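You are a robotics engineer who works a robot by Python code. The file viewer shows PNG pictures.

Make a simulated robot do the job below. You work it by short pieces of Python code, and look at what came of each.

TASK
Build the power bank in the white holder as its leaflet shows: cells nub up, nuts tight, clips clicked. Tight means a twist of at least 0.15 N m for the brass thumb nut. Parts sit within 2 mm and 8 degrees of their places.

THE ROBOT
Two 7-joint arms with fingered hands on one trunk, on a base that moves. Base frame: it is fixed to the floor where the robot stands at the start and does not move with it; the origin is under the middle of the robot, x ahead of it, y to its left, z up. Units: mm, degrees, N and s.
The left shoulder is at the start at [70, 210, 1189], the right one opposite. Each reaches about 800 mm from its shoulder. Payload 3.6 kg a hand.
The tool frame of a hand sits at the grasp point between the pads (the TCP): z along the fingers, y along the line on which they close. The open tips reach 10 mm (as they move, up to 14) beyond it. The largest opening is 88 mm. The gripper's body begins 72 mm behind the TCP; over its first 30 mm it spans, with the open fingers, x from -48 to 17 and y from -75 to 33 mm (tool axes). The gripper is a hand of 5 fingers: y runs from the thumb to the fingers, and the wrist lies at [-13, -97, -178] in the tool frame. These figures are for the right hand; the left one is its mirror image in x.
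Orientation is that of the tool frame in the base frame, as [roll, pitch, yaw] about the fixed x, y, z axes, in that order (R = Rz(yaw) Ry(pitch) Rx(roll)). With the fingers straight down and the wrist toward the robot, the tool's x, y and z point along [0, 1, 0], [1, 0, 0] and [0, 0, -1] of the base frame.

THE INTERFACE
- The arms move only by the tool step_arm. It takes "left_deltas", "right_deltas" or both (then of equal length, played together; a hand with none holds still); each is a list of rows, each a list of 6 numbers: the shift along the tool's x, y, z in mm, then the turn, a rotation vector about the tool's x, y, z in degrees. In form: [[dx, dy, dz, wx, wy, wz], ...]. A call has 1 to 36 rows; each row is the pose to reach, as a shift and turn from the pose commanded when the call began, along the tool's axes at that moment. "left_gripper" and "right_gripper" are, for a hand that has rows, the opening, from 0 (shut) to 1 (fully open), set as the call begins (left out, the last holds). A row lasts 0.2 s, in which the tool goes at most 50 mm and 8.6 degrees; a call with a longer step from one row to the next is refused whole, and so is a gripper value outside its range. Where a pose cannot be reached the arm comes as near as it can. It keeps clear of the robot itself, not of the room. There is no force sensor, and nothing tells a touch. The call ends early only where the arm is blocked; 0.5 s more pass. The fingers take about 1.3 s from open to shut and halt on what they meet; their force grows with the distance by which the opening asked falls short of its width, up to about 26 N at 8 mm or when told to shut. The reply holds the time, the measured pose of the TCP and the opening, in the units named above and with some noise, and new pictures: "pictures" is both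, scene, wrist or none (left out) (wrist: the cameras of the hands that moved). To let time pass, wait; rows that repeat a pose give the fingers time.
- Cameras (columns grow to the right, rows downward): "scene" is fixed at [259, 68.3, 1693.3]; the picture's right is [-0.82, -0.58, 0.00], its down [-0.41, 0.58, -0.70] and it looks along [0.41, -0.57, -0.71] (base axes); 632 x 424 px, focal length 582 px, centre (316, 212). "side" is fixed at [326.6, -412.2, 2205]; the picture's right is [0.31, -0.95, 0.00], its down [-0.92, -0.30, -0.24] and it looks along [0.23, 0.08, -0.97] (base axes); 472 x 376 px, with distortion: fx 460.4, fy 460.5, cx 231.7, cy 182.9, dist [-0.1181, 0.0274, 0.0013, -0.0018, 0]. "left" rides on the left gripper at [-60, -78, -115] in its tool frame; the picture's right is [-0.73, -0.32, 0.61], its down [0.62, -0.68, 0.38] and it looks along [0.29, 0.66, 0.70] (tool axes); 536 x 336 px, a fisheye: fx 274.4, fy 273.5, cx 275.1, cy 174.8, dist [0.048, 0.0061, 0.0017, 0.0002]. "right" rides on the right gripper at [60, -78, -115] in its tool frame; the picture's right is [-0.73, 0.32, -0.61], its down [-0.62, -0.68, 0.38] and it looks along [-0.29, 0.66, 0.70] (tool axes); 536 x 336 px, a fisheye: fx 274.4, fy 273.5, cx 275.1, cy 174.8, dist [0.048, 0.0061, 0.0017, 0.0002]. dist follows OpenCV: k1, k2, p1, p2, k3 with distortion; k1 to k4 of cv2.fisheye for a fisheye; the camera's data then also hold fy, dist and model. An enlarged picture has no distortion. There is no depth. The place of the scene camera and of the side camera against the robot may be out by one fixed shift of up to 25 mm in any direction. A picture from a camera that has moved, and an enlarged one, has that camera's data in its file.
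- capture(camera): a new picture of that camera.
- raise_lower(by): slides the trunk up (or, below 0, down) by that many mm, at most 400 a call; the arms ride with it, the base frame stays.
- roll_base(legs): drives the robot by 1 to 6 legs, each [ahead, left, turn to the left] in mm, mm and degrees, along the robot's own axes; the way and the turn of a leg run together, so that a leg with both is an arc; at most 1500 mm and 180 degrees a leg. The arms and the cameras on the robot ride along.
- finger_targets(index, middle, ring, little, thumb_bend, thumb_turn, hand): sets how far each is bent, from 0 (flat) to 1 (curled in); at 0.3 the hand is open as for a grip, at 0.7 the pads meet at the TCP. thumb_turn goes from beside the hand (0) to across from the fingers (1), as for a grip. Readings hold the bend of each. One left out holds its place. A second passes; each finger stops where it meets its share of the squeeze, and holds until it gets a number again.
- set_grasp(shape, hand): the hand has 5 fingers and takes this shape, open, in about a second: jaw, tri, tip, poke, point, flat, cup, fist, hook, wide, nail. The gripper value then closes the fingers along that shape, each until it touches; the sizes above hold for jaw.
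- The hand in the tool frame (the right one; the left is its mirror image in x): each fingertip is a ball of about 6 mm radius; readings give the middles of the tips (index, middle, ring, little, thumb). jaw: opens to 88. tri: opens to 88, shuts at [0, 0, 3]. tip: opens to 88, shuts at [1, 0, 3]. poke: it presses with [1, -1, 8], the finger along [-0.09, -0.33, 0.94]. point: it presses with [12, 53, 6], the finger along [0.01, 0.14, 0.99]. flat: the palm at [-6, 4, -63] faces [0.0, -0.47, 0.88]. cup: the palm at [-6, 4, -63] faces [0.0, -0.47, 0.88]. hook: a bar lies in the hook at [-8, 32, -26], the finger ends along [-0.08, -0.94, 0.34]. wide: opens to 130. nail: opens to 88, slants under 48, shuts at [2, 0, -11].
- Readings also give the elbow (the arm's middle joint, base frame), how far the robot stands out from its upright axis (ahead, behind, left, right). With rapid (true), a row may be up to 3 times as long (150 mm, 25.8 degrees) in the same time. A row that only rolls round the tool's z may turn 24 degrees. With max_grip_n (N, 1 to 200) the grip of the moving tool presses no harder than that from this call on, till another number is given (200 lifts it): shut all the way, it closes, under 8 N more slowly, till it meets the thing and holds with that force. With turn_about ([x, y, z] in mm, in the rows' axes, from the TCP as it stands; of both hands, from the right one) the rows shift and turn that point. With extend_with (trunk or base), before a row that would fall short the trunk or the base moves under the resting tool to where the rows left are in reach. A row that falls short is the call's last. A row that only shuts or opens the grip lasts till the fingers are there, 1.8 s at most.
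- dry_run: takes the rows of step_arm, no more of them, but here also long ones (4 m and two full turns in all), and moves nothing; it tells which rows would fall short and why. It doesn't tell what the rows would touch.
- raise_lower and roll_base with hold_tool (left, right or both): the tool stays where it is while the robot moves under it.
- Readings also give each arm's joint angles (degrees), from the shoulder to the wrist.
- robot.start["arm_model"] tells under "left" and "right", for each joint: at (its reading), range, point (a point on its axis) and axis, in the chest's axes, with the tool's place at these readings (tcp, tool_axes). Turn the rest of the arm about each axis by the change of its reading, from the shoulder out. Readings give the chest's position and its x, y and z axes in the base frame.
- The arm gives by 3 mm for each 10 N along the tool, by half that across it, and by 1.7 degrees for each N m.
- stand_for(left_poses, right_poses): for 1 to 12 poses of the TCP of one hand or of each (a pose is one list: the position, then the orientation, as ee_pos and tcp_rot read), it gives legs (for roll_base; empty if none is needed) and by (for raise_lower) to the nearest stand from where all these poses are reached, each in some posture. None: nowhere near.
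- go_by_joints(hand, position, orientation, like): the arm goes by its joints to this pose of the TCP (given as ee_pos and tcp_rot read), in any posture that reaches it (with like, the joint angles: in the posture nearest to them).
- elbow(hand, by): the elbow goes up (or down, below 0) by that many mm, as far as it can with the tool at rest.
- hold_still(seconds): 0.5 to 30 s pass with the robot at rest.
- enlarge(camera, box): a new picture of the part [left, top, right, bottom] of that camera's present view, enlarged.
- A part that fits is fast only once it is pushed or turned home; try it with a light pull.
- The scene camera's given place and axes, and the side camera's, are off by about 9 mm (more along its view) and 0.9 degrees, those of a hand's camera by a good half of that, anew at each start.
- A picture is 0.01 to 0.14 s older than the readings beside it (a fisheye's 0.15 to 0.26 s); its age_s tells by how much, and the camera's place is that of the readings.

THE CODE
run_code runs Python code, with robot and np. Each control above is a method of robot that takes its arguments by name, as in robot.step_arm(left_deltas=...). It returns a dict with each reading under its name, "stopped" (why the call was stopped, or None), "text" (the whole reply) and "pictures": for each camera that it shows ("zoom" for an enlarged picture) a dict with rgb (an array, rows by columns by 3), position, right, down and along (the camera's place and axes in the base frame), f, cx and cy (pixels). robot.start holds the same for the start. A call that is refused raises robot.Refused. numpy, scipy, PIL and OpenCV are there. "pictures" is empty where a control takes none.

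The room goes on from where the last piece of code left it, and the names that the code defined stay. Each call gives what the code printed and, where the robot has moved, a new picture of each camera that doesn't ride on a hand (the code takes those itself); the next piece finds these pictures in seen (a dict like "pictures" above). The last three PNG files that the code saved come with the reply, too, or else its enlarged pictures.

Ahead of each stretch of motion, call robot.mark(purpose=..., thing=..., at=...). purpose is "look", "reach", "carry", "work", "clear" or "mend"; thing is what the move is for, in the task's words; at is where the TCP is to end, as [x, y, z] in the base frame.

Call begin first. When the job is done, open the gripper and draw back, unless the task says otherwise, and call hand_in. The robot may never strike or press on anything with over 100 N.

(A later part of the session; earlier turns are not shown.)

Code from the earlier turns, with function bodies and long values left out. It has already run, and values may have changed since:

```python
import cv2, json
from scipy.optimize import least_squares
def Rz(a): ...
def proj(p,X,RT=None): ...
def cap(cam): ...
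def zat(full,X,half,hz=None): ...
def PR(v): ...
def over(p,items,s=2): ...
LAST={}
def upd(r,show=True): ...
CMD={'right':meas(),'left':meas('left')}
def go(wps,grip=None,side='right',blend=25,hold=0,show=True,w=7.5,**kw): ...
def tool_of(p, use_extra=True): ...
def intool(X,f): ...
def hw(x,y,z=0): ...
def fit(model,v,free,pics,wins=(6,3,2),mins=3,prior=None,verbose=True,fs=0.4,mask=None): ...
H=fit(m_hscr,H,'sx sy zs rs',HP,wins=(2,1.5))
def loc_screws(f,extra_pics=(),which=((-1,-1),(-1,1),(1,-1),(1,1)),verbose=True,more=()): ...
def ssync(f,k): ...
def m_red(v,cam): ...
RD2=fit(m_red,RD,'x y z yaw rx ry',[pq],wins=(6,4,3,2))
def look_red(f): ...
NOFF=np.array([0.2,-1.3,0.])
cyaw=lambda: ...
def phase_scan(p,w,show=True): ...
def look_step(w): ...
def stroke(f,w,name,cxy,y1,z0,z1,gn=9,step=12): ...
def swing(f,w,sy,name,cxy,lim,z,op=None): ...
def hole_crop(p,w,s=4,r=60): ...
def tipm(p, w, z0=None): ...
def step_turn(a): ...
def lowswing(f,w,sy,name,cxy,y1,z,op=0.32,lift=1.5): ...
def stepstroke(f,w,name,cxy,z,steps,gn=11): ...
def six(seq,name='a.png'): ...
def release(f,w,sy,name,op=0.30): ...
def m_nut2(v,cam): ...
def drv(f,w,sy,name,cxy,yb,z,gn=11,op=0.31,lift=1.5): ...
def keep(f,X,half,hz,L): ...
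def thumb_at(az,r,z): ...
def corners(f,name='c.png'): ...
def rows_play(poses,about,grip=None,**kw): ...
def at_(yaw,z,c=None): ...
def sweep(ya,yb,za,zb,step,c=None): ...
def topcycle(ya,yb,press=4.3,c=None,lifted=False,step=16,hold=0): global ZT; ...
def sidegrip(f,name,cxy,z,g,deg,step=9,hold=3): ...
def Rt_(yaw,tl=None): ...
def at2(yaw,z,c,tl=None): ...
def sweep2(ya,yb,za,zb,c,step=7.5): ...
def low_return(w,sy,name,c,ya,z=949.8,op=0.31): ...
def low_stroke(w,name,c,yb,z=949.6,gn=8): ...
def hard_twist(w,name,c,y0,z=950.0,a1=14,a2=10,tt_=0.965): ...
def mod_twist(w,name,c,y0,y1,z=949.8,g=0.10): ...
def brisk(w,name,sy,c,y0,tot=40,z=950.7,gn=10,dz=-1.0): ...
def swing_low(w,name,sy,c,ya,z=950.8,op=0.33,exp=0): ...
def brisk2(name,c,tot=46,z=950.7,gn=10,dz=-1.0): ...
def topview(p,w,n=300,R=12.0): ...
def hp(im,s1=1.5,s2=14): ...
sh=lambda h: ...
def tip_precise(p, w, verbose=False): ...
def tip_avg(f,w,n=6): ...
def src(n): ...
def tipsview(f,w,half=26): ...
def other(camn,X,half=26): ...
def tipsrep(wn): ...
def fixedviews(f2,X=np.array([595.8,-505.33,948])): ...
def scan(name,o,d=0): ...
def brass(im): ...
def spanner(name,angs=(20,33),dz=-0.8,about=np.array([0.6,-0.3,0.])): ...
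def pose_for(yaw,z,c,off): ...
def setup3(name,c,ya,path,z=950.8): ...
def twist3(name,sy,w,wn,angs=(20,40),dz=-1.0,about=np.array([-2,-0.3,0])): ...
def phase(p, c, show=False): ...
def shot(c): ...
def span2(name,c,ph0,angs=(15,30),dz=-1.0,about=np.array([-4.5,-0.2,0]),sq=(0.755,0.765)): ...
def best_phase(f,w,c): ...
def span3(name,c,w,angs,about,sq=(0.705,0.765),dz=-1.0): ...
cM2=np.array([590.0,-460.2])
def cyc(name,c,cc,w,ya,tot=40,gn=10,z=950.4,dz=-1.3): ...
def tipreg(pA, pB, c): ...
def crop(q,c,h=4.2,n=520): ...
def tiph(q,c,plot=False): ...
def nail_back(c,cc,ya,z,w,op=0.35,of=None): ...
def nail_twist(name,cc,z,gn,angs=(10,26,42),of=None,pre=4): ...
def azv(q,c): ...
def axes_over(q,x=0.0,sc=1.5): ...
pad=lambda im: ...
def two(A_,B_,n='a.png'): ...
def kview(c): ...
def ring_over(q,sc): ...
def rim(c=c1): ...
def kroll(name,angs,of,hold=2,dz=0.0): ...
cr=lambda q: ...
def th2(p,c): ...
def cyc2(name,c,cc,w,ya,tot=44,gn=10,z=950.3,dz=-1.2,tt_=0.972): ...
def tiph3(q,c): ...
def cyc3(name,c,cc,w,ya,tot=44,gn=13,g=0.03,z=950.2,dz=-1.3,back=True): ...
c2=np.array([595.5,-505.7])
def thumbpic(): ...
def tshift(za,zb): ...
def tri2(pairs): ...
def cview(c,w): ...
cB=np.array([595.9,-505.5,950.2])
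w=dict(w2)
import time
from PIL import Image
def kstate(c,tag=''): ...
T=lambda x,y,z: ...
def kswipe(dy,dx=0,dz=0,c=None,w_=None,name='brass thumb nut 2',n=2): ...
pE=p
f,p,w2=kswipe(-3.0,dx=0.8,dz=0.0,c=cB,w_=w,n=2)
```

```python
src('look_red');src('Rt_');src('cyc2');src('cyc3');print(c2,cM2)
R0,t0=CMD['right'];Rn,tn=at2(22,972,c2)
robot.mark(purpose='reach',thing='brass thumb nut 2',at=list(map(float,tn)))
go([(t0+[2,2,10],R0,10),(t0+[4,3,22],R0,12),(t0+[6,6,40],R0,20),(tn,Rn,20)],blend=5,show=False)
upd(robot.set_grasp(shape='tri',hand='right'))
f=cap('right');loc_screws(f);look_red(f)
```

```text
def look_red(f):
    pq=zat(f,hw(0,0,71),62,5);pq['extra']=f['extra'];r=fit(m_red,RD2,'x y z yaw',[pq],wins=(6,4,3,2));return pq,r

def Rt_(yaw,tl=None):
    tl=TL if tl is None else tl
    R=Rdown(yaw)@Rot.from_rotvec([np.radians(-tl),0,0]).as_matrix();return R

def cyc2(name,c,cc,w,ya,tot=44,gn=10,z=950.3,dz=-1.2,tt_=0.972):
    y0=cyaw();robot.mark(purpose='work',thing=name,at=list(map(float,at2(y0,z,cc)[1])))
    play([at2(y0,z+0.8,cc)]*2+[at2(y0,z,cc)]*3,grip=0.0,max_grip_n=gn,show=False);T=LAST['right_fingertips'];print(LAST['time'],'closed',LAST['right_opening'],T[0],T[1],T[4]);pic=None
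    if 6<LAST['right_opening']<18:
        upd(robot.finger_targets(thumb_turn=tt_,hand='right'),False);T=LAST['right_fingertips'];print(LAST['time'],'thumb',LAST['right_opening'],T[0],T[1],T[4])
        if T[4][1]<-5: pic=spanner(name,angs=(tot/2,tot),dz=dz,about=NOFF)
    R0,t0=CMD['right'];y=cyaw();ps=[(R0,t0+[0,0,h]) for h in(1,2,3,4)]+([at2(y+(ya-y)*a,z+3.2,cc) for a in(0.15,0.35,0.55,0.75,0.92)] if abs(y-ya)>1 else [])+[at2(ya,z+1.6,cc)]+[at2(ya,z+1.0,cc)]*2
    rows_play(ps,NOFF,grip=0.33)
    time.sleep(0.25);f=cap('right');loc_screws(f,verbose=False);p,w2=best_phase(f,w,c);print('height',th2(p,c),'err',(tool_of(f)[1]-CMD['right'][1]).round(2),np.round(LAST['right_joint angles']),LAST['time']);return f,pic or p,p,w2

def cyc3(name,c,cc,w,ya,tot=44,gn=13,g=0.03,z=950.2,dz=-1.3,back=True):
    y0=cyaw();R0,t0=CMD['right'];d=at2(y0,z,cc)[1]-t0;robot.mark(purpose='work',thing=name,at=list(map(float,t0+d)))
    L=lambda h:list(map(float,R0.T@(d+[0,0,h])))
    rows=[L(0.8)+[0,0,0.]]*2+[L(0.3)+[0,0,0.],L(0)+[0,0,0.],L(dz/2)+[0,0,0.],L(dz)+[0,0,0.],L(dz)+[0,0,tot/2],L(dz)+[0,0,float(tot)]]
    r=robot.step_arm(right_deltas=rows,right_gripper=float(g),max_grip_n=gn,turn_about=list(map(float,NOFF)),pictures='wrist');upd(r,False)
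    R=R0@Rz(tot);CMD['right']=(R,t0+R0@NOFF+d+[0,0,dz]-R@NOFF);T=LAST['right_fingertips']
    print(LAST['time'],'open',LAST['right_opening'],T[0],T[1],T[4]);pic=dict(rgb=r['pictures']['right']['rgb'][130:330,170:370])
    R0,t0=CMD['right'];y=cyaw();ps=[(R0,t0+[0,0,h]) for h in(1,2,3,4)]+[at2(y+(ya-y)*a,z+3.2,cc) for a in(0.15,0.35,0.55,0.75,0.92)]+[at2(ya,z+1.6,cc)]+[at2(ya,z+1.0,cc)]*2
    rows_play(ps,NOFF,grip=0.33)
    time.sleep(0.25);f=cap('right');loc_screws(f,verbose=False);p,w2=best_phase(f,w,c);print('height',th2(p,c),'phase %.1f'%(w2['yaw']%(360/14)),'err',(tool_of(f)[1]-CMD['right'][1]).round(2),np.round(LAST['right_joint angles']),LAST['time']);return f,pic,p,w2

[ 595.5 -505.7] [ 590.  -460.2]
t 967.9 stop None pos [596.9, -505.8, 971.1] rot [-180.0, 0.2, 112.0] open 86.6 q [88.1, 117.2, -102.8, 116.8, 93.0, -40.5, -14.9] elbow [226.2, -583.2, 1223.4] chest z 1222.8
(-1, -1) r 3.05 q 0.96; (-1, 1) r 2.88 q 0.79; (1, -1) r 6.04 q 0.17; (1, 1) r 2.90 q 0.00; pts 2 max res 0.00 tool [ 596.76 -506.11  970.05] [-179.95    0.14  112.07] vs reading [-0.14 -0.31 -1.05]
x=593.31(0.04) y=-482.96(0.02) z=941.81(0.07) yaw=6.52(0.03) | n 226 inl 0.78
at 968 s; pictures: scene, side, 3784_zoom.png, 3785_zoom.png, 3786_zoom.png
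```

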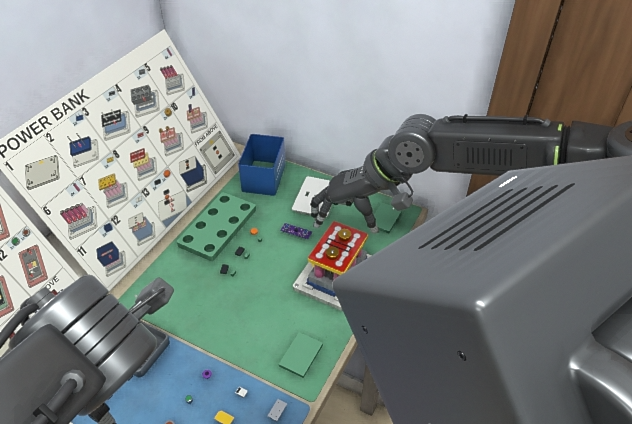

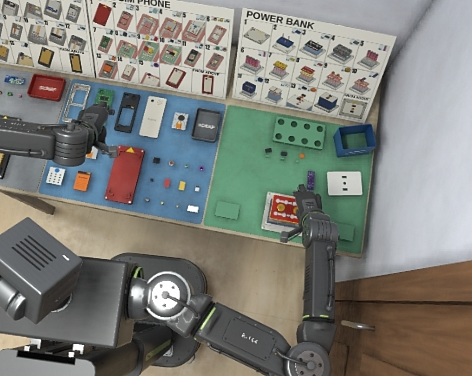

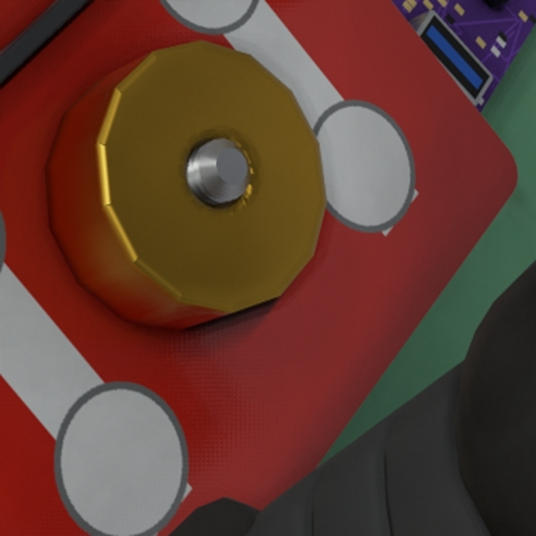

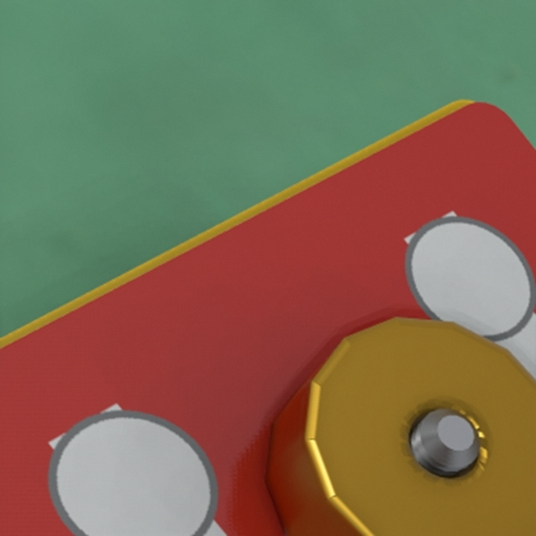

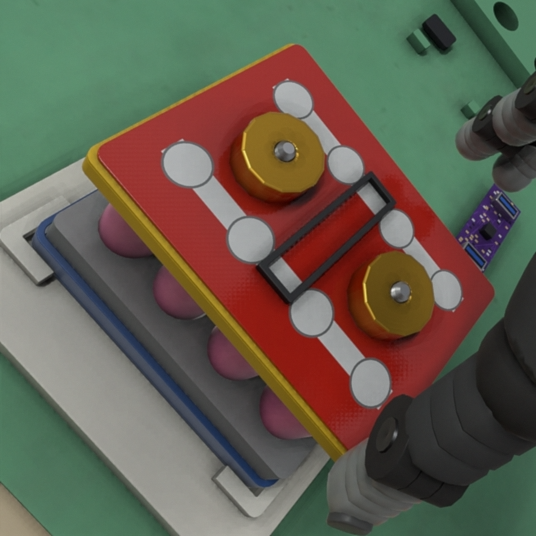

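```python
ssync(f,0.4)
cc2=np.array([595.25,-505.95]);R,t=at2(22,951.6,cc2)
robot.mark(purpose='reach',thing='brass thumb nut 2',at=list(map(float,t)))
go([(t+[0,0,16],R,2.0),(t+[0,0,6],R,5),(t,R,4)],grip=0.33,blend=0,hold=2,show=False)
f=cap('right');loc_screws(f,verbose=False);p,w=best_phase(f,w,cB);print('h',th2(p,cB),'err',(tool_of(f)[1]-CMD['right'][1]).round(2),LAST['right_opening'])
ssync(f,0.6);six([p,zat(f,cB,32,8)])
```

```text
arm err [-0.02 -0.72 -1.95]
gain -0.1 inl 0.83 xyz [ 596.25 -505.33  949.65] all [(0.83, -0.1), (0.83, -0.1), (0.83, -0.1), (0.76, -0.1)]
h 2.144 err [ 0.01 -0.37 -0.02] 27.6
   arm err [ 0.01 -0.37 -0.02]
at 973 s; pictures: scene, side, a.png
```

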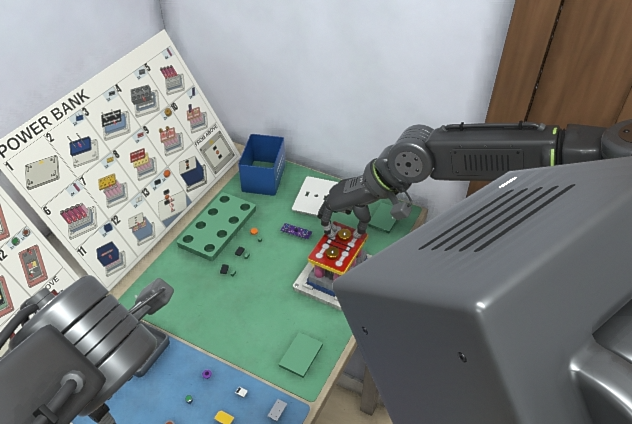

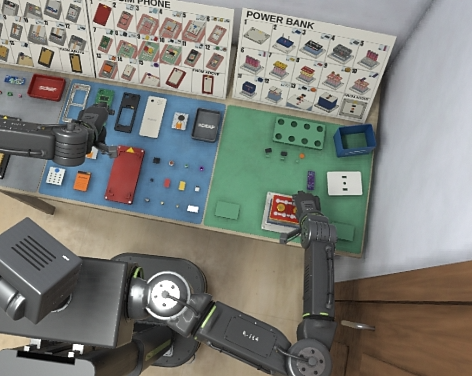

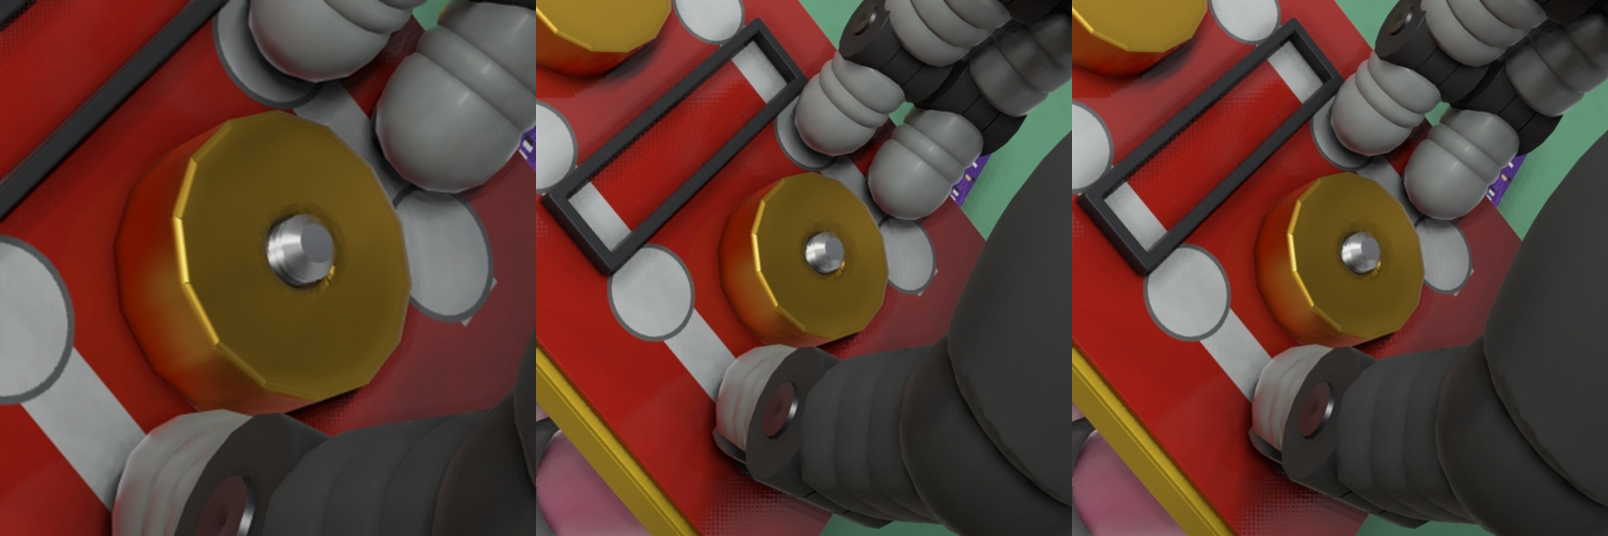

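```python
L=[]
for i in range(2):
    f,pic,p,w=cyc3('brass thumb nut 2',cB,cc2,w,22,tot=42,gn=12,g=0.0,z=950.4,dz=-1.3);ssync(f,0.6);L+=[pic,p]
    if abs(w['z']-950.3)>1.5: break
six(L)
```

```text
975.1 open 3.6 [8.0, 3.9, 2.9] [-7.8, 8.4, 2.9] [-6.9, -7.8, 0.4]
gain 8.8 inl 0.79 xyz [ 596.32 -505.43  949.82] all [(0.77, 8.8), (0.77, 8.8), (0.79, 8.8), (0.77, 8.8)]
height 2.17 phase 22.5 err [ 0.2   0.22 -0.17] [  85.  116. -104.  116.   93.  -36.  -15.] 978.3
   arm err [ 0.2   0.22 -0.17]
980.7 open 7.1 [6.8, 3.9, 2.8] [-7.9, 8.2, 4.8] [-8.1, -9.4, -1.3]
gain 0.1 inl 0.83 xyz [ 596.51 -505.48  949.64] all [(0.78, 0.0), (0.77, 0.0), (0.78, 0.0), (0.83, 0.1)]
height 2.176 phase 22.4 err [1.05 0.07 0.05] [  85.  116. -105.  116.   93.  -35.  -15.] 983.9
   arm err [1.05 0.07 0.05]
at 984 s; pictures: scene, side, a.png
```

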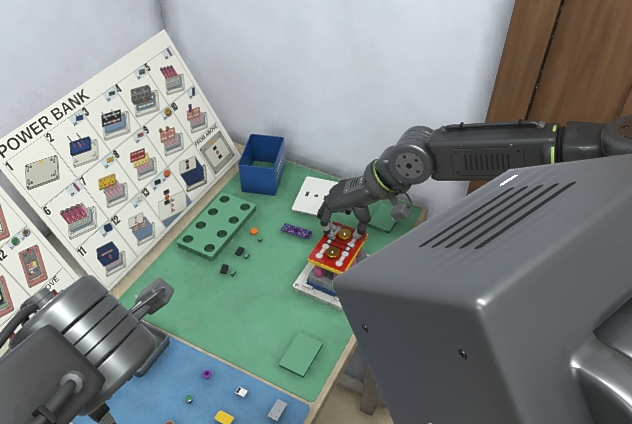

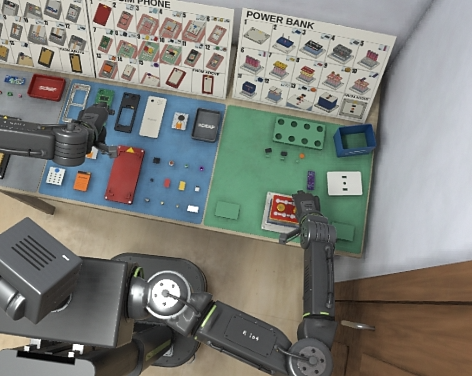

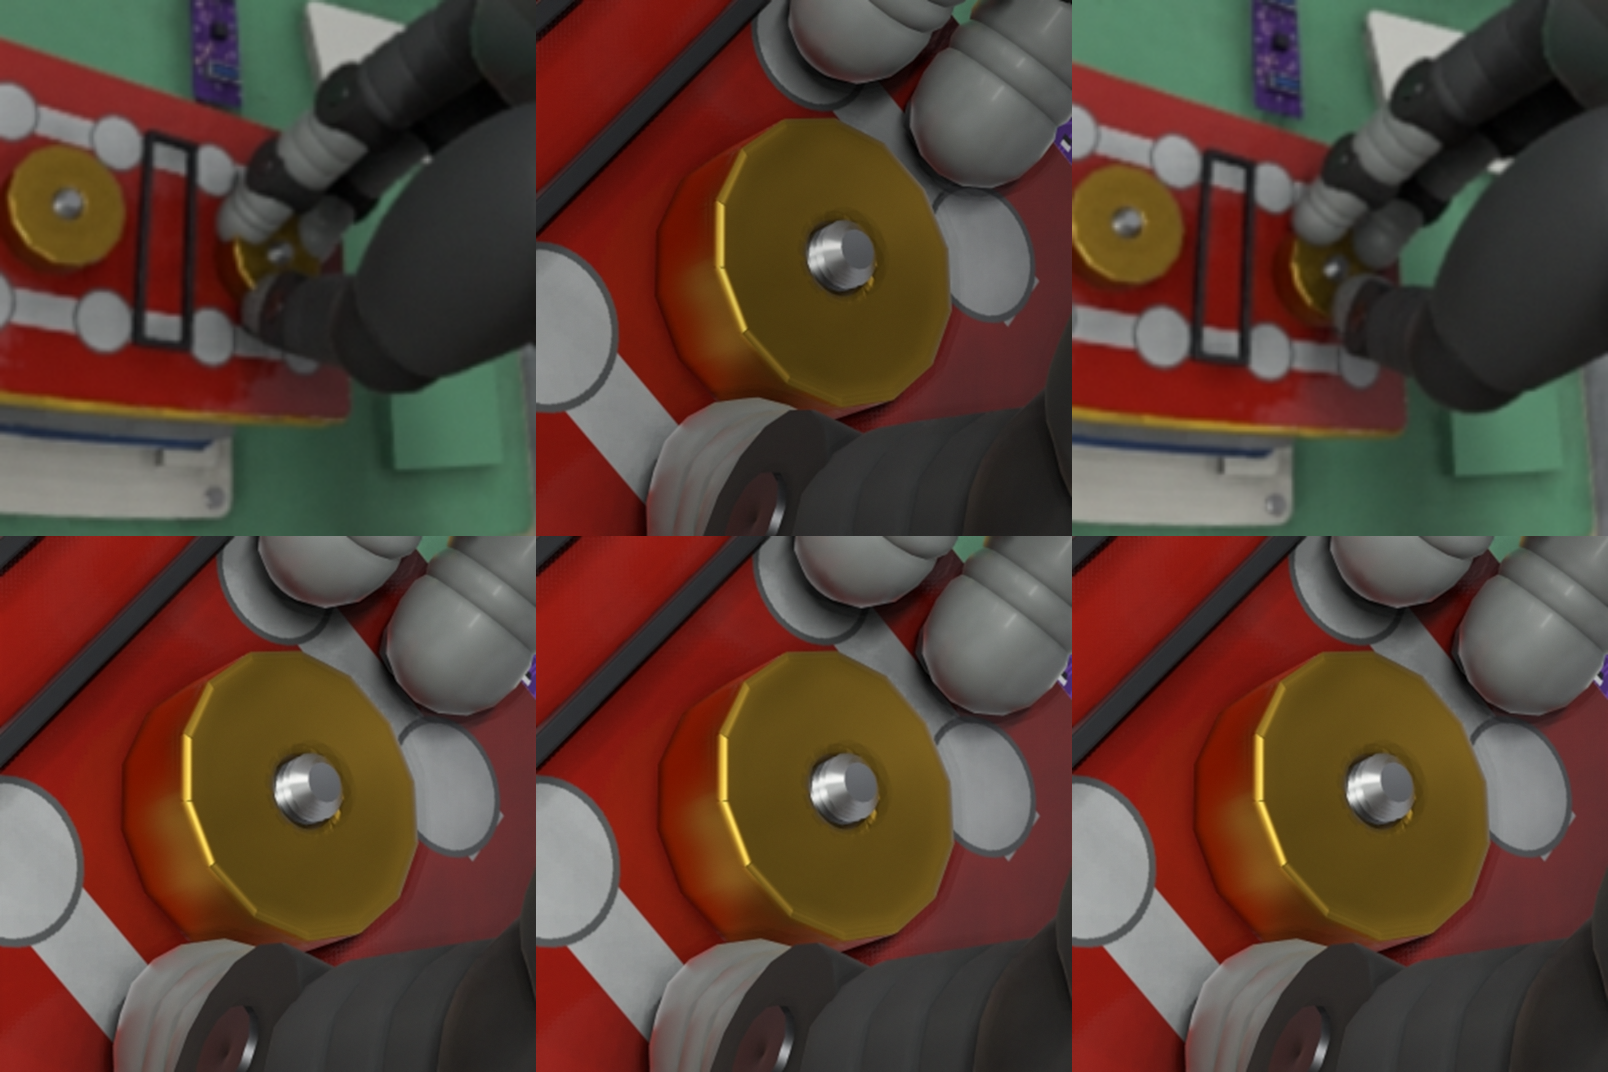

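```python
HIST=[]
def cyc4(name,c,cc,w,ya,angs=(42,),gn=12,g=0.0,z=950.4,dz=-1.3,nc=6,rapid=True,back=True):
    y0=cyaw();R0,t0=CMD['right'];d=at2(y0,z,cc)[1]-t0;robot.mark(purpose='work',thing=name,at=list(map(float,t0+d)))
    L=lambda h:list(map(float,R0.T@(d+[0,0,h])))
    hs=([0.8]*(nc-4)+[0.3,0,dz/2,dz])
    rows=[L(h)+[0,0,0.] for h in hs]+[L(dz)+[0,0,float(a)] for a in angs];tot=angs[-1]
    t_0=LAST['time']
    r=robot.step_arm(right_deltas=rows,right_gripper=float(g),max_grip_n=gn,turn_about=list(map(float,NOFF)),pictures='wrist',rapid=rapid);upd(r,False)
    R=R0@Rz(tot);CMD['right']=(R,t0+R0@NOFF+d+[0,0,dz]-R@NOFF);T=LAST['right_fingertips']
    print('dt %.1f'%(LAST['time']-t_0),r['stopped'],'open',LAST['right_opening'],T[0],T[1],T[4]);pic=dict(rgb=r['pictures']['right']['rgb'][130:330,170:370])
    R0,t0=CMD['right'];y=cyaw();ps=[(R0,t0+[0,0,h]) for h in(1,2,3,4)]+[at2(y+(ya-y)*a,z+3.2,cc) for a in(0.15,0.35,0.55,0.75,0.92)]+[at2(ya,z+1.6,cc)]+[at2(ya,z+1.0,cc)]*2
    rows_play(ps,NOFF,grip=0.33,rapid=True)
    time.sleep(0.25);f=cap('right');loc_screws(f,verbose=False);p,w2=best_phase(f,w,c);h=th2(p,c);print('height',h,'phase %.1f'%(w2['yaw']%(360/14)),'err',(tool_of(f)[1]-CMD['right'][1]).round(2),np.round(LAST['right_joint angles']),LAST['time'])
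    HIST.append((name[-1],angs,gn,nc,round(w['yaw']-w2['yaw'],1),h));return f,pic,p,w2
cB=np.array([596.3,-505.45,950.0]);cc2=np.array([595.4,-505.7])
try:
    f,pic,p,w=cyc4('brass thumb nut 2',cB,cc2,w,22);ssync(f,0.6);six([pic,p])
except robot.Refused as e: print('refused',e)
```

```text
refused row 7 steps farther than a row can; nothing moved
at 984 s; pictures: scene, side
```

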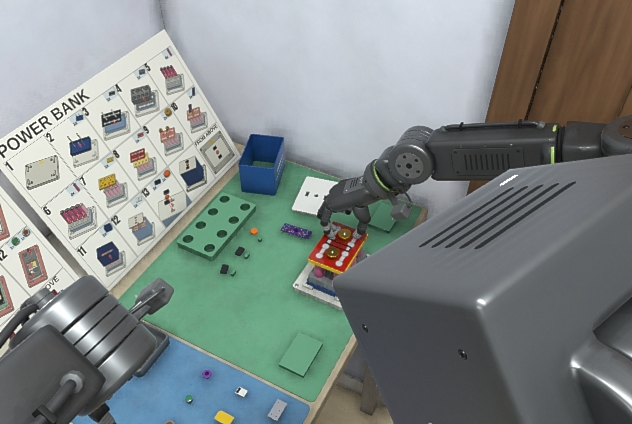

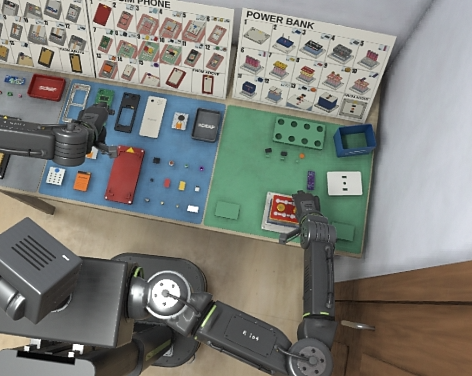

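```python
L=[]
for i in range(2):
    f,pic,p,w=cyc4('brass thumb nut 2',cB,cc2,w,22,angs=(25,46),nc=6-i);ssync(f,0.6);L+=[pic,p]
    if abs(w['z']-950.0)>1.5: break
six(L[::2])
```

```text
dt 2.3 None open 3.8 [8.3, 2.7, 3.1] [-6.9, 9.6, 3.5] [-7.0, -9.4, 0.6]
gain 1.1 inl 0.89 xyz [ 596.24 -505.46  949.82] all [(0.79, 1.0), (0.79, 1.1), (0.79, 1.0), (0.89, 1.1)]
height 2.178 phase 21.3 err [-1.08 -0.19  0.25] [  84.  116. -104.  116.   94.  -35.  -16.] 990.1
   arm err [-1.08 -0.19  0.25]
dt 2.8 None open 5.3 [7.5, 1.4, 4.0] [-6.6, 11.6, 4.7] [-10.0, -6.3, -0.5]
gain -0.2 inl 0.77 xyz [ 596.23 -505.54  949.79] all [(0.74, -0.2), (0.74, -0.2), (0.74, -0.2), (0.77, -0.2)]
height 2.179 phase 21.6 err [-0.03  0.11  0.44] [  83.  116. -104.  116.   93.  -34.  -15.] 996.1
   arm err [-0.03  0.11  0.44]
at 996 s; pictures: scene, side, a.png
```

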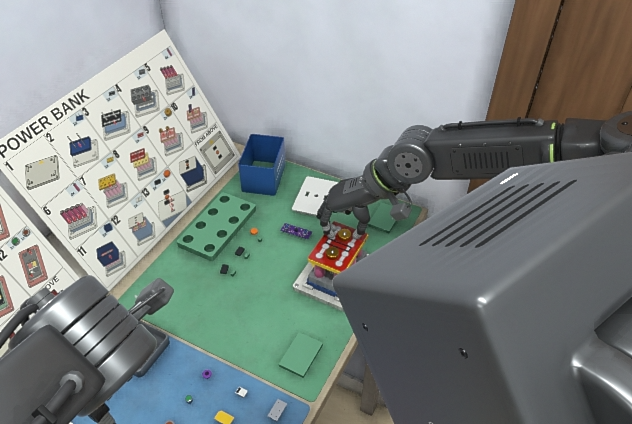

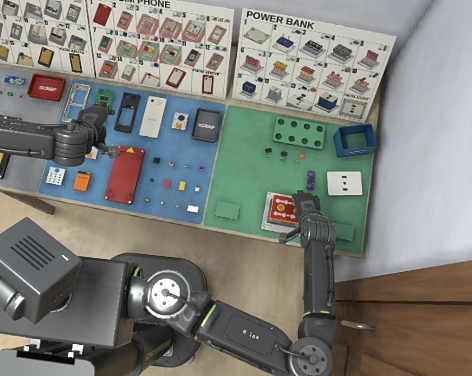

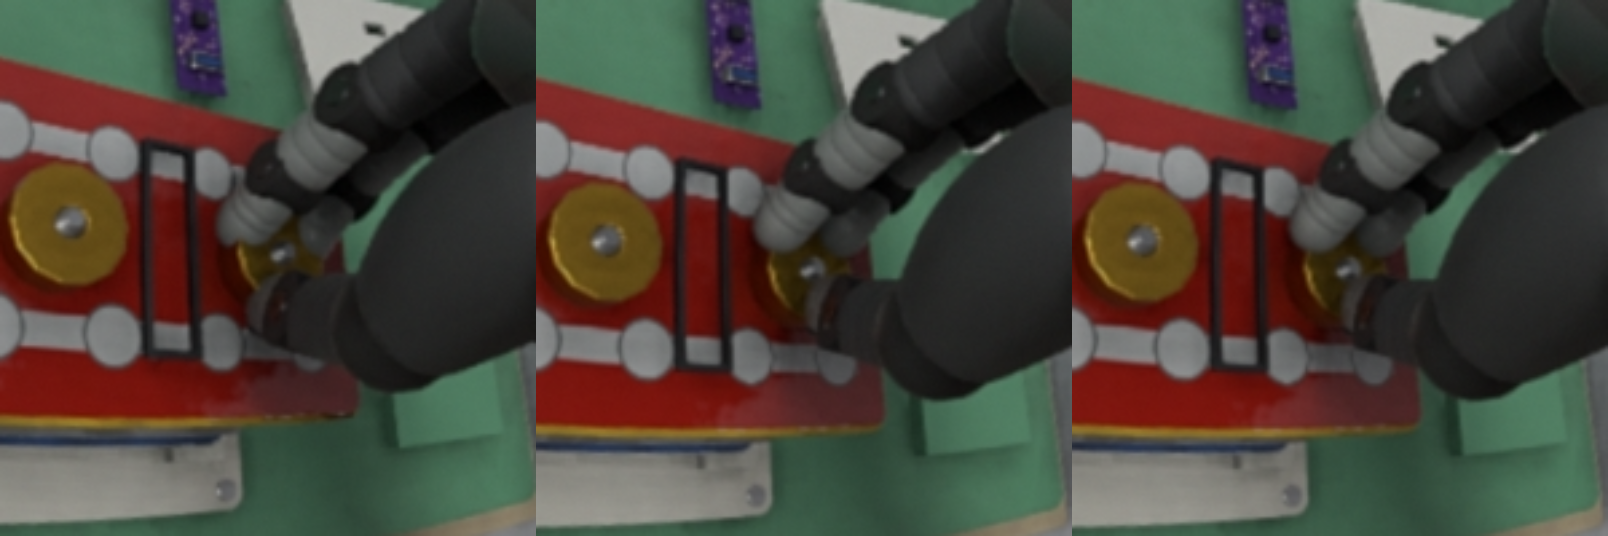

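```python
def tp(tag=''):
    T=LAST['right_fingertips'];print(tag,LAST['time'],'open',LAST['right_opening'],T[0],T[1],T[4],LAST['right_bend'],'dz %.1f'%(LAST['right_ee_pos'][2]-CMD['right'][1][2]))
robot.mark(purpose='work',thing='brass thumb nut 2',at=list(map(float,at2(34,950.2,cc2)[1])))
rows_play([at2(20,951.2,cc2),at2(18,951.0,cc2),at2(18,950.8,cc2),at2(18,950.5,cc2),at2(26,950.4,cc2),at2(34,950.3,cc2)],NOFF,grip=0.11,max_grip_n=12);tp('soft')
f=cap('right');loc_screws(f,verbose=False);p1=zat(f,cB,25,6);print(intool(cB,f).round(1));six([p1])
```

```text
soft 997.9 open 14.5 [5.4, 9.2, 1.8] [-7.4, 10.3, 3.1] [4.1, -11.5, 1.9] [0.7, 0.68, 0.99, 1.0, 0.63, 1.0] dz 1.3
[[-0.4 -1.4  0.9]]
at 998 s; pictures: scene, side, a.png
```

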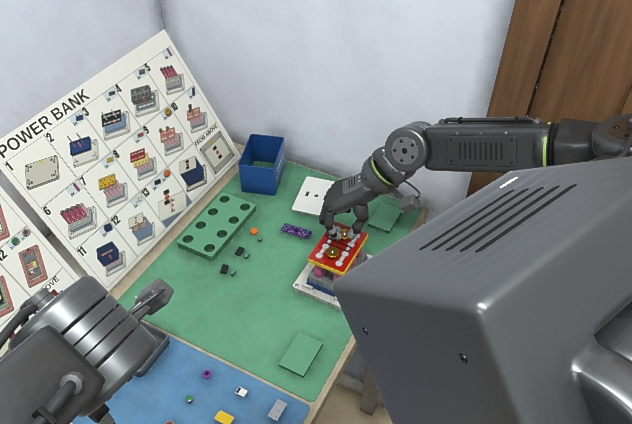

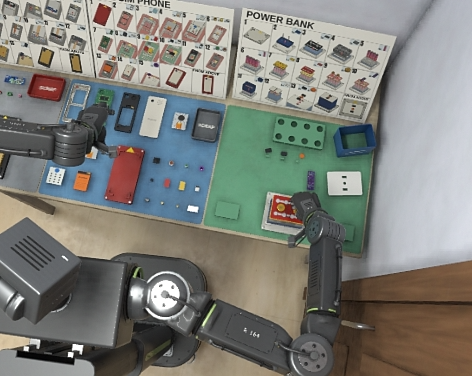

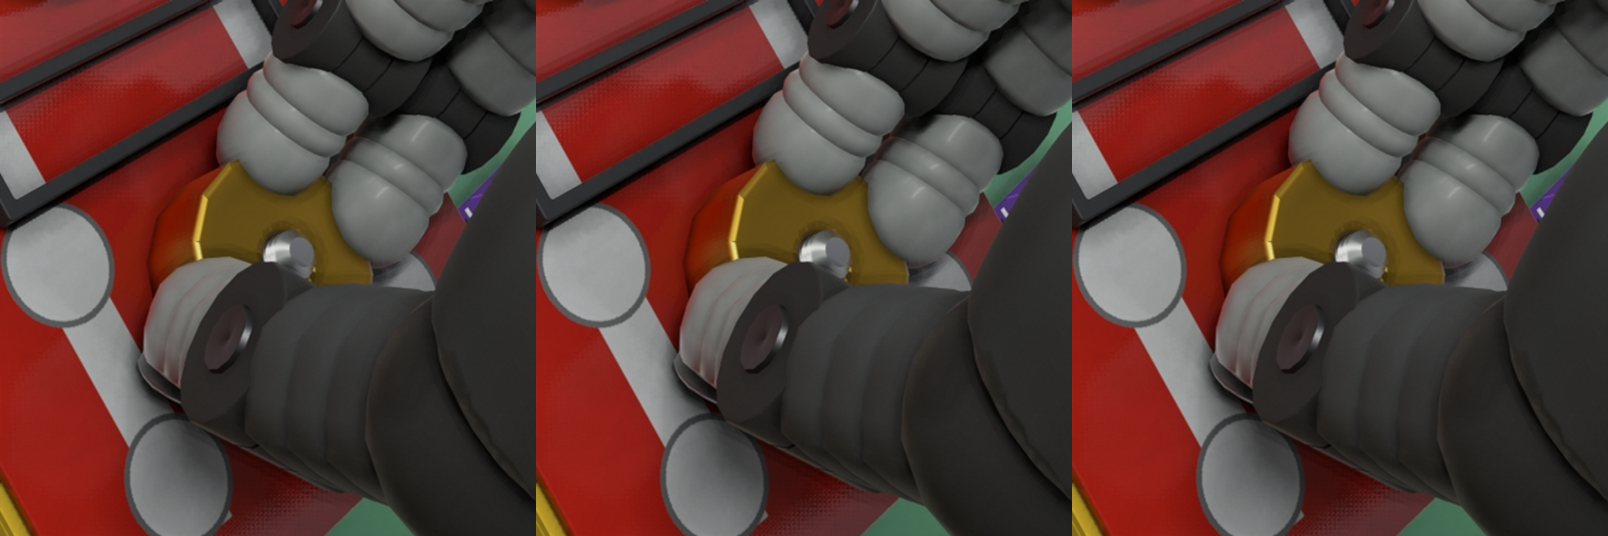

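```python
def hardtwist(name,c,cc,w,ya,angs=(0,14,34),dz=-1.8,gn=26,z=950.4):
    R0,t0=CMD['right'];robot.mark(purpose='work',thing=name,at=list(map(float,t0+[0,0,dz])))
    b=list(map(float,R0.T@np.array([0,0,dz])));rows=[b+[0,0,float(a)] for a in angs]
    r=robot.step_arm(right_deltas=rows,right_gripper=0.0,max_grip_n=gn,turn_about=list(map(float,NOFF)),pictures='wrist',rapid=True);upd(r,False)
    R=R0@Rz(angs[-1]);CMD['right']=(R,t0+R0@NOFF+[0,0,dz]-R@NOFF);tp('twisted');pic=dict(rgb=r['pictures']['right']['rgb'][130:330,170:370])
    R0,t0=CMD['right'];y=cyaw();ps=[(R0,t0+[0,0,h]) for h in(1,2,3,4)]+[at2(y+(ya-y)*a,z+3.2,cc) for a in(0.2,0.5,0.85)]+[at2(ya,z+1.6,cc)]+[at2(ya,z+1.0,cc)]*2
    rows_play(ps,NOFF,grip=0.33,rapid=True)
    time.sleep(0.25);f=cap('right');loc_screws(f,verbose=False);p,w2=best_phase(f,w,c);h=th2(p,c);print('height',h,'phase %.1f'%(w2['yaw']%(360/14)),'err',(tool_of(f)[1]-CMD['right'][1]).round(2),np.round(LAST['right_joint angles']),LAST['time'])
    HIST.append((name[-1],'hard',angs,gn,round(w['yaw']-w2['yaw'],1),h));return f,pic,p,w2
f,pic,p,w=hardtwist('brass thumb nut 2',cB,cc2,w,20,angs=(0,16,38));ssync(f,0.6);six([pic,p])
```

```text
twisted 999.5 open 0.9 [5.1, -6.1, -3.5] [-7.8, -2.5, -1.9] [1.1, 19.4, -11.5] [0.75, 0.74, 1.0, 1.0, 0.89, 1.0] dz 3.5
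gain 17.9 inl 0.71 xyz [ 594.76 -503.58  949.2 ] all [(0.57, 15.9), (0.71, 17.9), (0.62, 6.4), (0.53, 4.1)]
height 1.047 phase 3.7 err [ 0.64 -0.05  6.78] [  80.  115. -100.  117.   92.  -35.  -11.] 1002.2
   arm err [ 0.64 -0.05  6.78]
at 1003 s; pictures: scene, side, a.png
```

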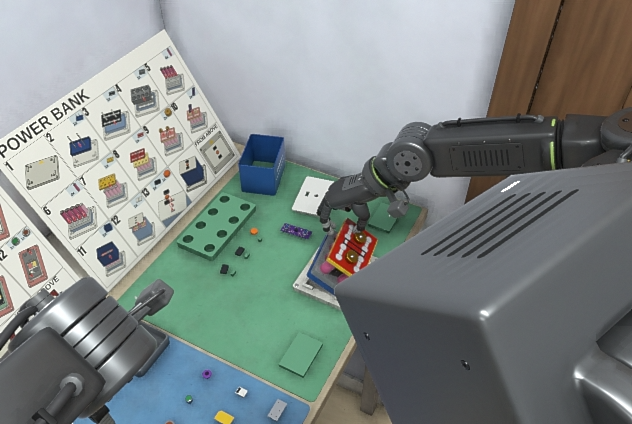

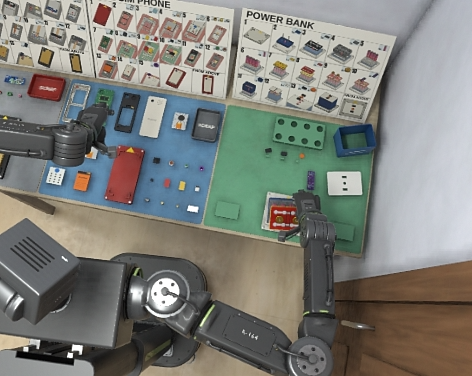

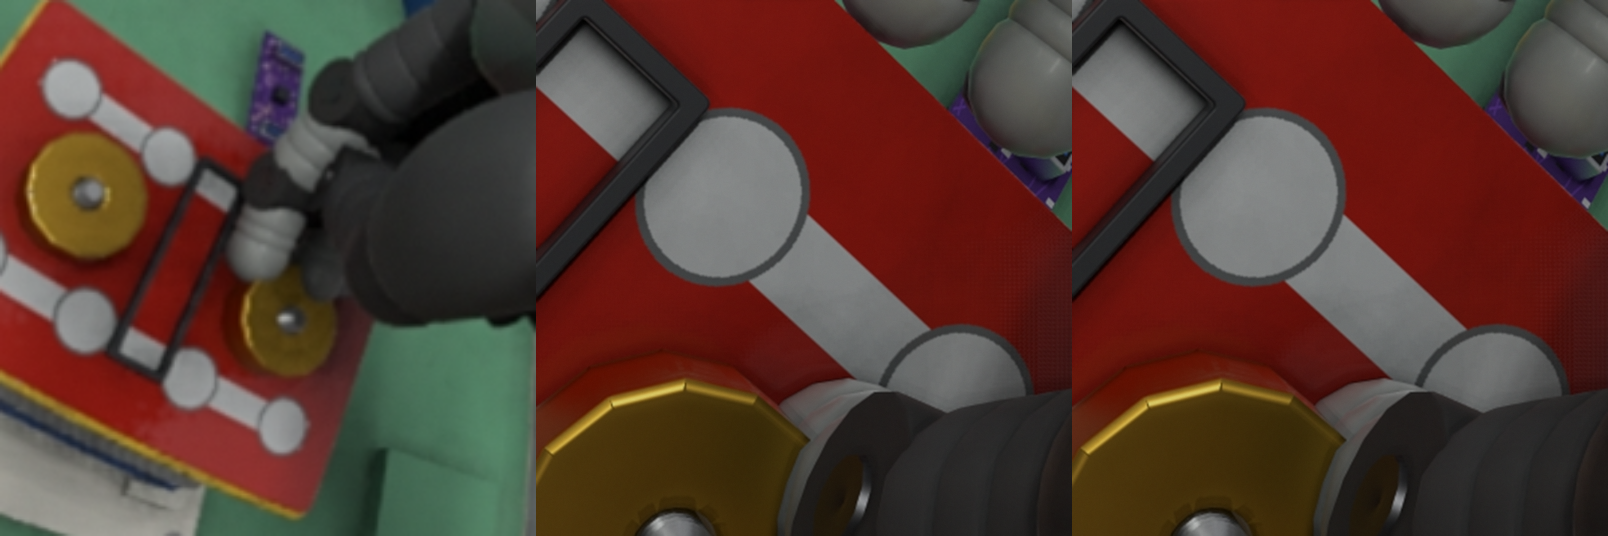

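```python
f=cap('right');loc_screws(f);tp('now');print(CMD['right'][1],tool_of(f)[1])
pq=zat(f,hw(-15,0,55),75,35);pq['extra']=f['extra']
s=cap('scene');ps_=zat(s,hw(-10,0,45),85,45)
two(cv2.resize(f['rgb'],(1072,672)),cv2.resize(ps_['rgb'],None,fx=1.2,fy=1.2));Image.fromarray(pq['rgb']).save('b.png');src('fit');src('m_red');print(RD2)
```

```text
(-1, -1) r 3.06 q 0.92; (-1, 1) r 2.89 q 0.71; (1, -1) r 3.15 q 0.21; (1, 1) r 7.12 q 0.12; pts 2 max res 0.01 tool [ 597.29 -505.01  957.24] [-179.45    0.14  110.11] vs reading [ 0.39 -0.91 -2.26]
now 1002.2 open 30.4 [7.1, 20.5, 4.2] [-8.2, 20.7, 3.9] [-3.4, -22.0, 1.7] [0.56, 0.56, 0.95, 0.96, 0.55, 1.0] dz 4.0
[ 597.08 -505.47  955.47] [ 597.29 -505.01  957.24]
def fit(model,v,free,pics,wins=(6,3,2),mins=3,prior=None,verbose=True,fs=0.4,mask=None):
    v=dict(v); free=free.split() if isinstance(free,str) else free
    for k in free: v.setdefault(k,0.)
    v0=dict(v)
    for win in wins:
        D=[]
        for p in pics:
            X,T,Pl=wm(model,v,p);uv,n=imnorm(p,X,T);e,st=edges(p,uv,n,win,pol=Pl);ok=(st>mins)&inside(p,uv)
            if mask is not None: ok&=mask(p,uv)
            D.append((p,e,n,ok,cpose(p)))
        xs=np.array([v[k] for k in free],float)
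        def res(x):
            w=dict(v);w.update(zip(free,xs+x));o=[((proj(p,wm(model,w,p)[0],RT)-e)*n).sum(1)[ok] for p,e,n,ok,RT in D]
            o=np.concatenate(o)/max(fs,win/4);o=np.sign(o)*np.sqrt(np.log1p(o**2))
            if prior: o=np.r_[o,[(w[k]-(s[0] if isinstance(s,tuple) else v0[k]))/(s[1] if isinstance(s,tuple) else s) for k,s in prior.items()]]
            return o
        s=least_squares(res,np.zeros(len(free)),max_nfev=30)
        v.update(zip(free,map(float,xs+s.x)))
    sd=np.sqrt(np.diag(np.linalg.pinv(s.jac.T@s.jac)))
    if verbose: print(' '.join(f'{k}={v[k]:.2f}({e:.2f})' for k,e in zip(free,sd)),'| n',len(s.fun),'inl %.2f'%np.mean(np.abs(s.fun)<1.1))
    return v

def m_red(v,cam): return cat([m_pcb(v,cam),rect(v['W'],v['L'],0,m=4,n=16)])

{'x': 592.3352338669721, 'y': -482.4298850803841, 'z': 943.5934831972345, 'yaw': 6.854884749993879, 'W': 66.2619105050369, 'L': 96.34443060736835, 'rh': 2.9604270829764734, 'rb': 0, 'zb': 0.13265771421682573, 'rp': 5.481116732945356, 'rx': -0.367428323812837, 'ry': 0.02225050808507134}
at 1003 s; pictures: a.png, b.png
```

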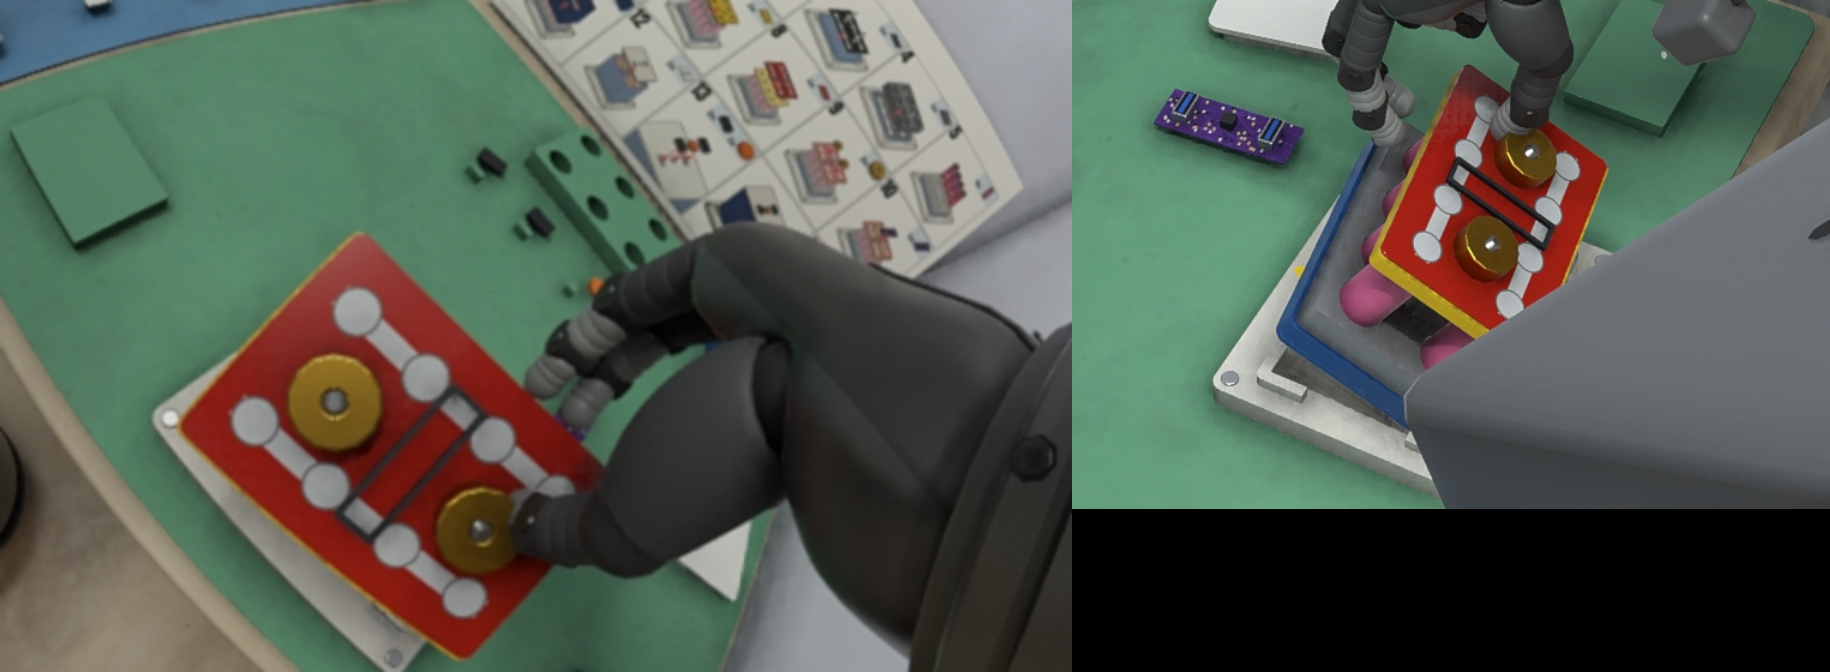

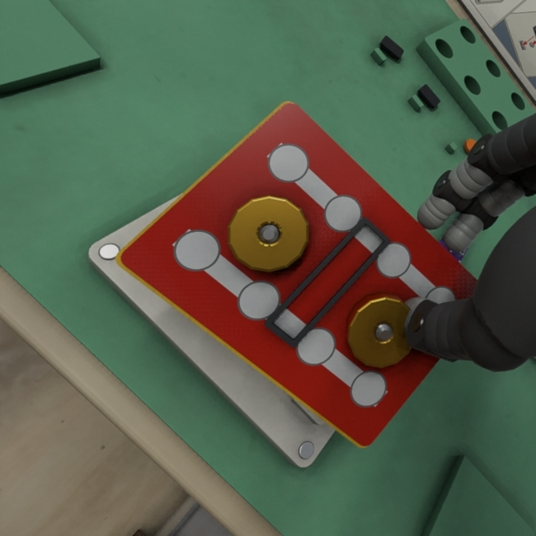

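```python
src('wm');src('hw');print(H)
def tiltpose(th):
    a=np.radians(th);x=-36+36*np.cos(a)-68.8*np.sin(a);z=36*np.sin(a)+68.8*np.cos(a);P=hw(x,0,z);return dict(RD2,x=P[0],y=P[1],z=P[2],yaw=6.8,rx=0,ry=-th)
# post tips by triangulation
pz=ps_
def nutpos(th,sy,zz=79.6):
    a=np.radians(th);return hw(-36+36*np.cos(a)-zz*np.sin(a),sy*23,36*np.sin(a)+zz*np.cos(a))
for th in(12,15,18,21,24): print(th,proj(pq,nutpos(th,1)).round(0),proj(pq,nutpos(th,-1)).round(0))
```

```text
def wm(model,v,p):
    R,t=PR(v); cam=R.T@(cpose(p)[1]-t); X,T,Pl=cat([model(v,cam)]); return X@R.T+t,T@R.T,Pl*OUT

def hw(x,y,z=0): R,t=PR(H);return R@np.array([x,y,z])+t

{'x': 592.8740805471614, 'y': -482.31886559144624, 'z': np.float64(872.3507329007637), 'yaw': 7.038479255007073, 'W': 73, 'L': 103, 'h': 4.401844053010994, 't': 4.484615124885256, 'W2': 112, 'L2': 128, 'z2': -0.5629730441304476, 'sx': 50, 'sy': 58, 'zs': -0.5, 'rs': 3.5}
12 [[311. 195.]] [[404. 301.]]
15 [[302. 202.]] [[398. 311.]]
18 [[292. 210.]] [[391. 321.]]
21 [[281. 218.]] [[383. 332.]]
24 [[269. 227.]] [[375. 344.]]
at 1003 s; pictures: none, as the robot has not moved
```

```python
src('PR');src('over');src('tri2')
# PnP from the pad centres, posts and corners
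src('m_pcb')
pts2=np.array([[289,100],[120,261],[367,449],[270,233],[384,331],[288,162],[197,251],[369,388],[343,213],[259,299],[316,346],[393,259]],float)
```

```text
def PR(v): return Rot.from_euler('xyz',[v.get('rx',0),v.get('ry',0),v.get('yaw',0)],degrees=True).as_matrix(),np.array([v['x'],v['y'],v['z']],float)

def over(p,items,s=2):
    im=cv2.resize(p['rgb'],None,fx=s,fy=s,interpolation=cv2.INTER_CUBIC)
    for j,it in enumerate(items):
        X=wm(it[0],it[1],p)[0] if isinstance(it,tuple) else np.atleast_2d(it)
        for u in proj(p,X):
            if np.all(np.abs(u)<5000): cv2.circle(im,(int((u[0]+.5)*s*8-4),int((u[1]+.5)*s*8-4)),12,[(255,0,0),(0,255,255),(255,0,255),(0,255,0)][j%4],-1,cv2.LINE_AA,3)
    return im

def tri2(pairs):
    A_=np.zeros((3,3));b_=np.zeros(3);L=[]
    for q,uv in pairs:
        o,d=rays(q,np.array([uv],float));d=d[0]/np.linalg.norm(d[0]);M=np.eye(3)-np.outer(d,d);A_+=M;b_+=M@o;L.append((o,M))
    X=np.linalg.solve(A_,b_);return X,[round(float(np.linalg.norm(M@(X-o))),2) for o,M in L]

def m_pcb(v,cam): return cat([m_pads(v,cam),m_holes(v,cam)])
at 1003 s; pictures: none, as the robot has not moved
```

```python
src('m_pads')
P3=np.array([[32,47,0],[-32,47,0],[-32,-47,0],[0,23,10.9],[0,-23,10.9]],float);uv=pts2[:5]
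v0=tiltpose(22);ks=['x','y','z','rx','ry','yaw']
def res(x):
    R,t=PR(dict(zip(ks,x)));return (proj(pq,P3@R.T+t)-uv).ravel()
s_=least_squares(res,[v0[k] for k in ks]);print(s_.x.round(1),np.abs(s_.fun).max())
ps_['extra']=np.zeros(6) if 'extra' not in ps_ else ps_['extra']
VT=fit(m_red,dict(v0,**dict(zip(ks,s_.x))),'x y z rx ry yaw',[pq],wins=(6,4,3,2))
R,t=PR(VT);Rh,th_=PR(H)
for c_ in[(-36,-51),(-36,51),(36,-51),(36,51)]: print(c_,(Rh.T@(R@np.r_[c_,-68.8]+t-th_)).round(1))
n2=R@np.array([0,-23,9.])+t;print('nut2 top',n2.round(1),'in tool',intool(n2,f).round(1))
Rt,tt=tool_of(f);T=np.array(LAST['right_fingertips']);print('tips in plate frame',((T@Rt.T+tt-t)@R).round(1))
two(over(pq,[(m_red,VT)],1),over(ps_,[(m_red,VT)],1))
```

```text
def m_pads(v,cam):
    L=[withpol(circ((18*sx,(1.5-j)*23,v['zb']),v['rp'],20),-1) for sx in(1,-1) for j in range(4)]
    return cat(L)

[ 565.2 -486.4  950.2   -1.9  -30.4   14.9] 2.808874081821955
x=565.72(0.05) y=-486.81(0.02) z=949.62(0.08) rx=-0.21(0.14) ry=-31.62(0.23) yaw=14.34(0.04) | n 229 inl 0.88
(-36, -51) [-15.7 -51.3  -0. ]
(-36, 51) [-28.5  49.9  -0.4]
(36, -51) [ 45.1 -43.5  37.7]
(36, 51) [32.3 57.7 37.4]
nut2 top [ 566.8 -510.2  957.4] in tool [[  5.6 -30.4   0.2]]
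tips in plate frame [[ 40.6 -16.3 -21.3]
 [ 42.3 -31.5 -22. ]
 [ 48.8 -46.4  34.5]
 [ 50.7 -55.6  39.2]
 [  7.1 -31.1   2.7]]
at 1003 s; pictures: a.png
```

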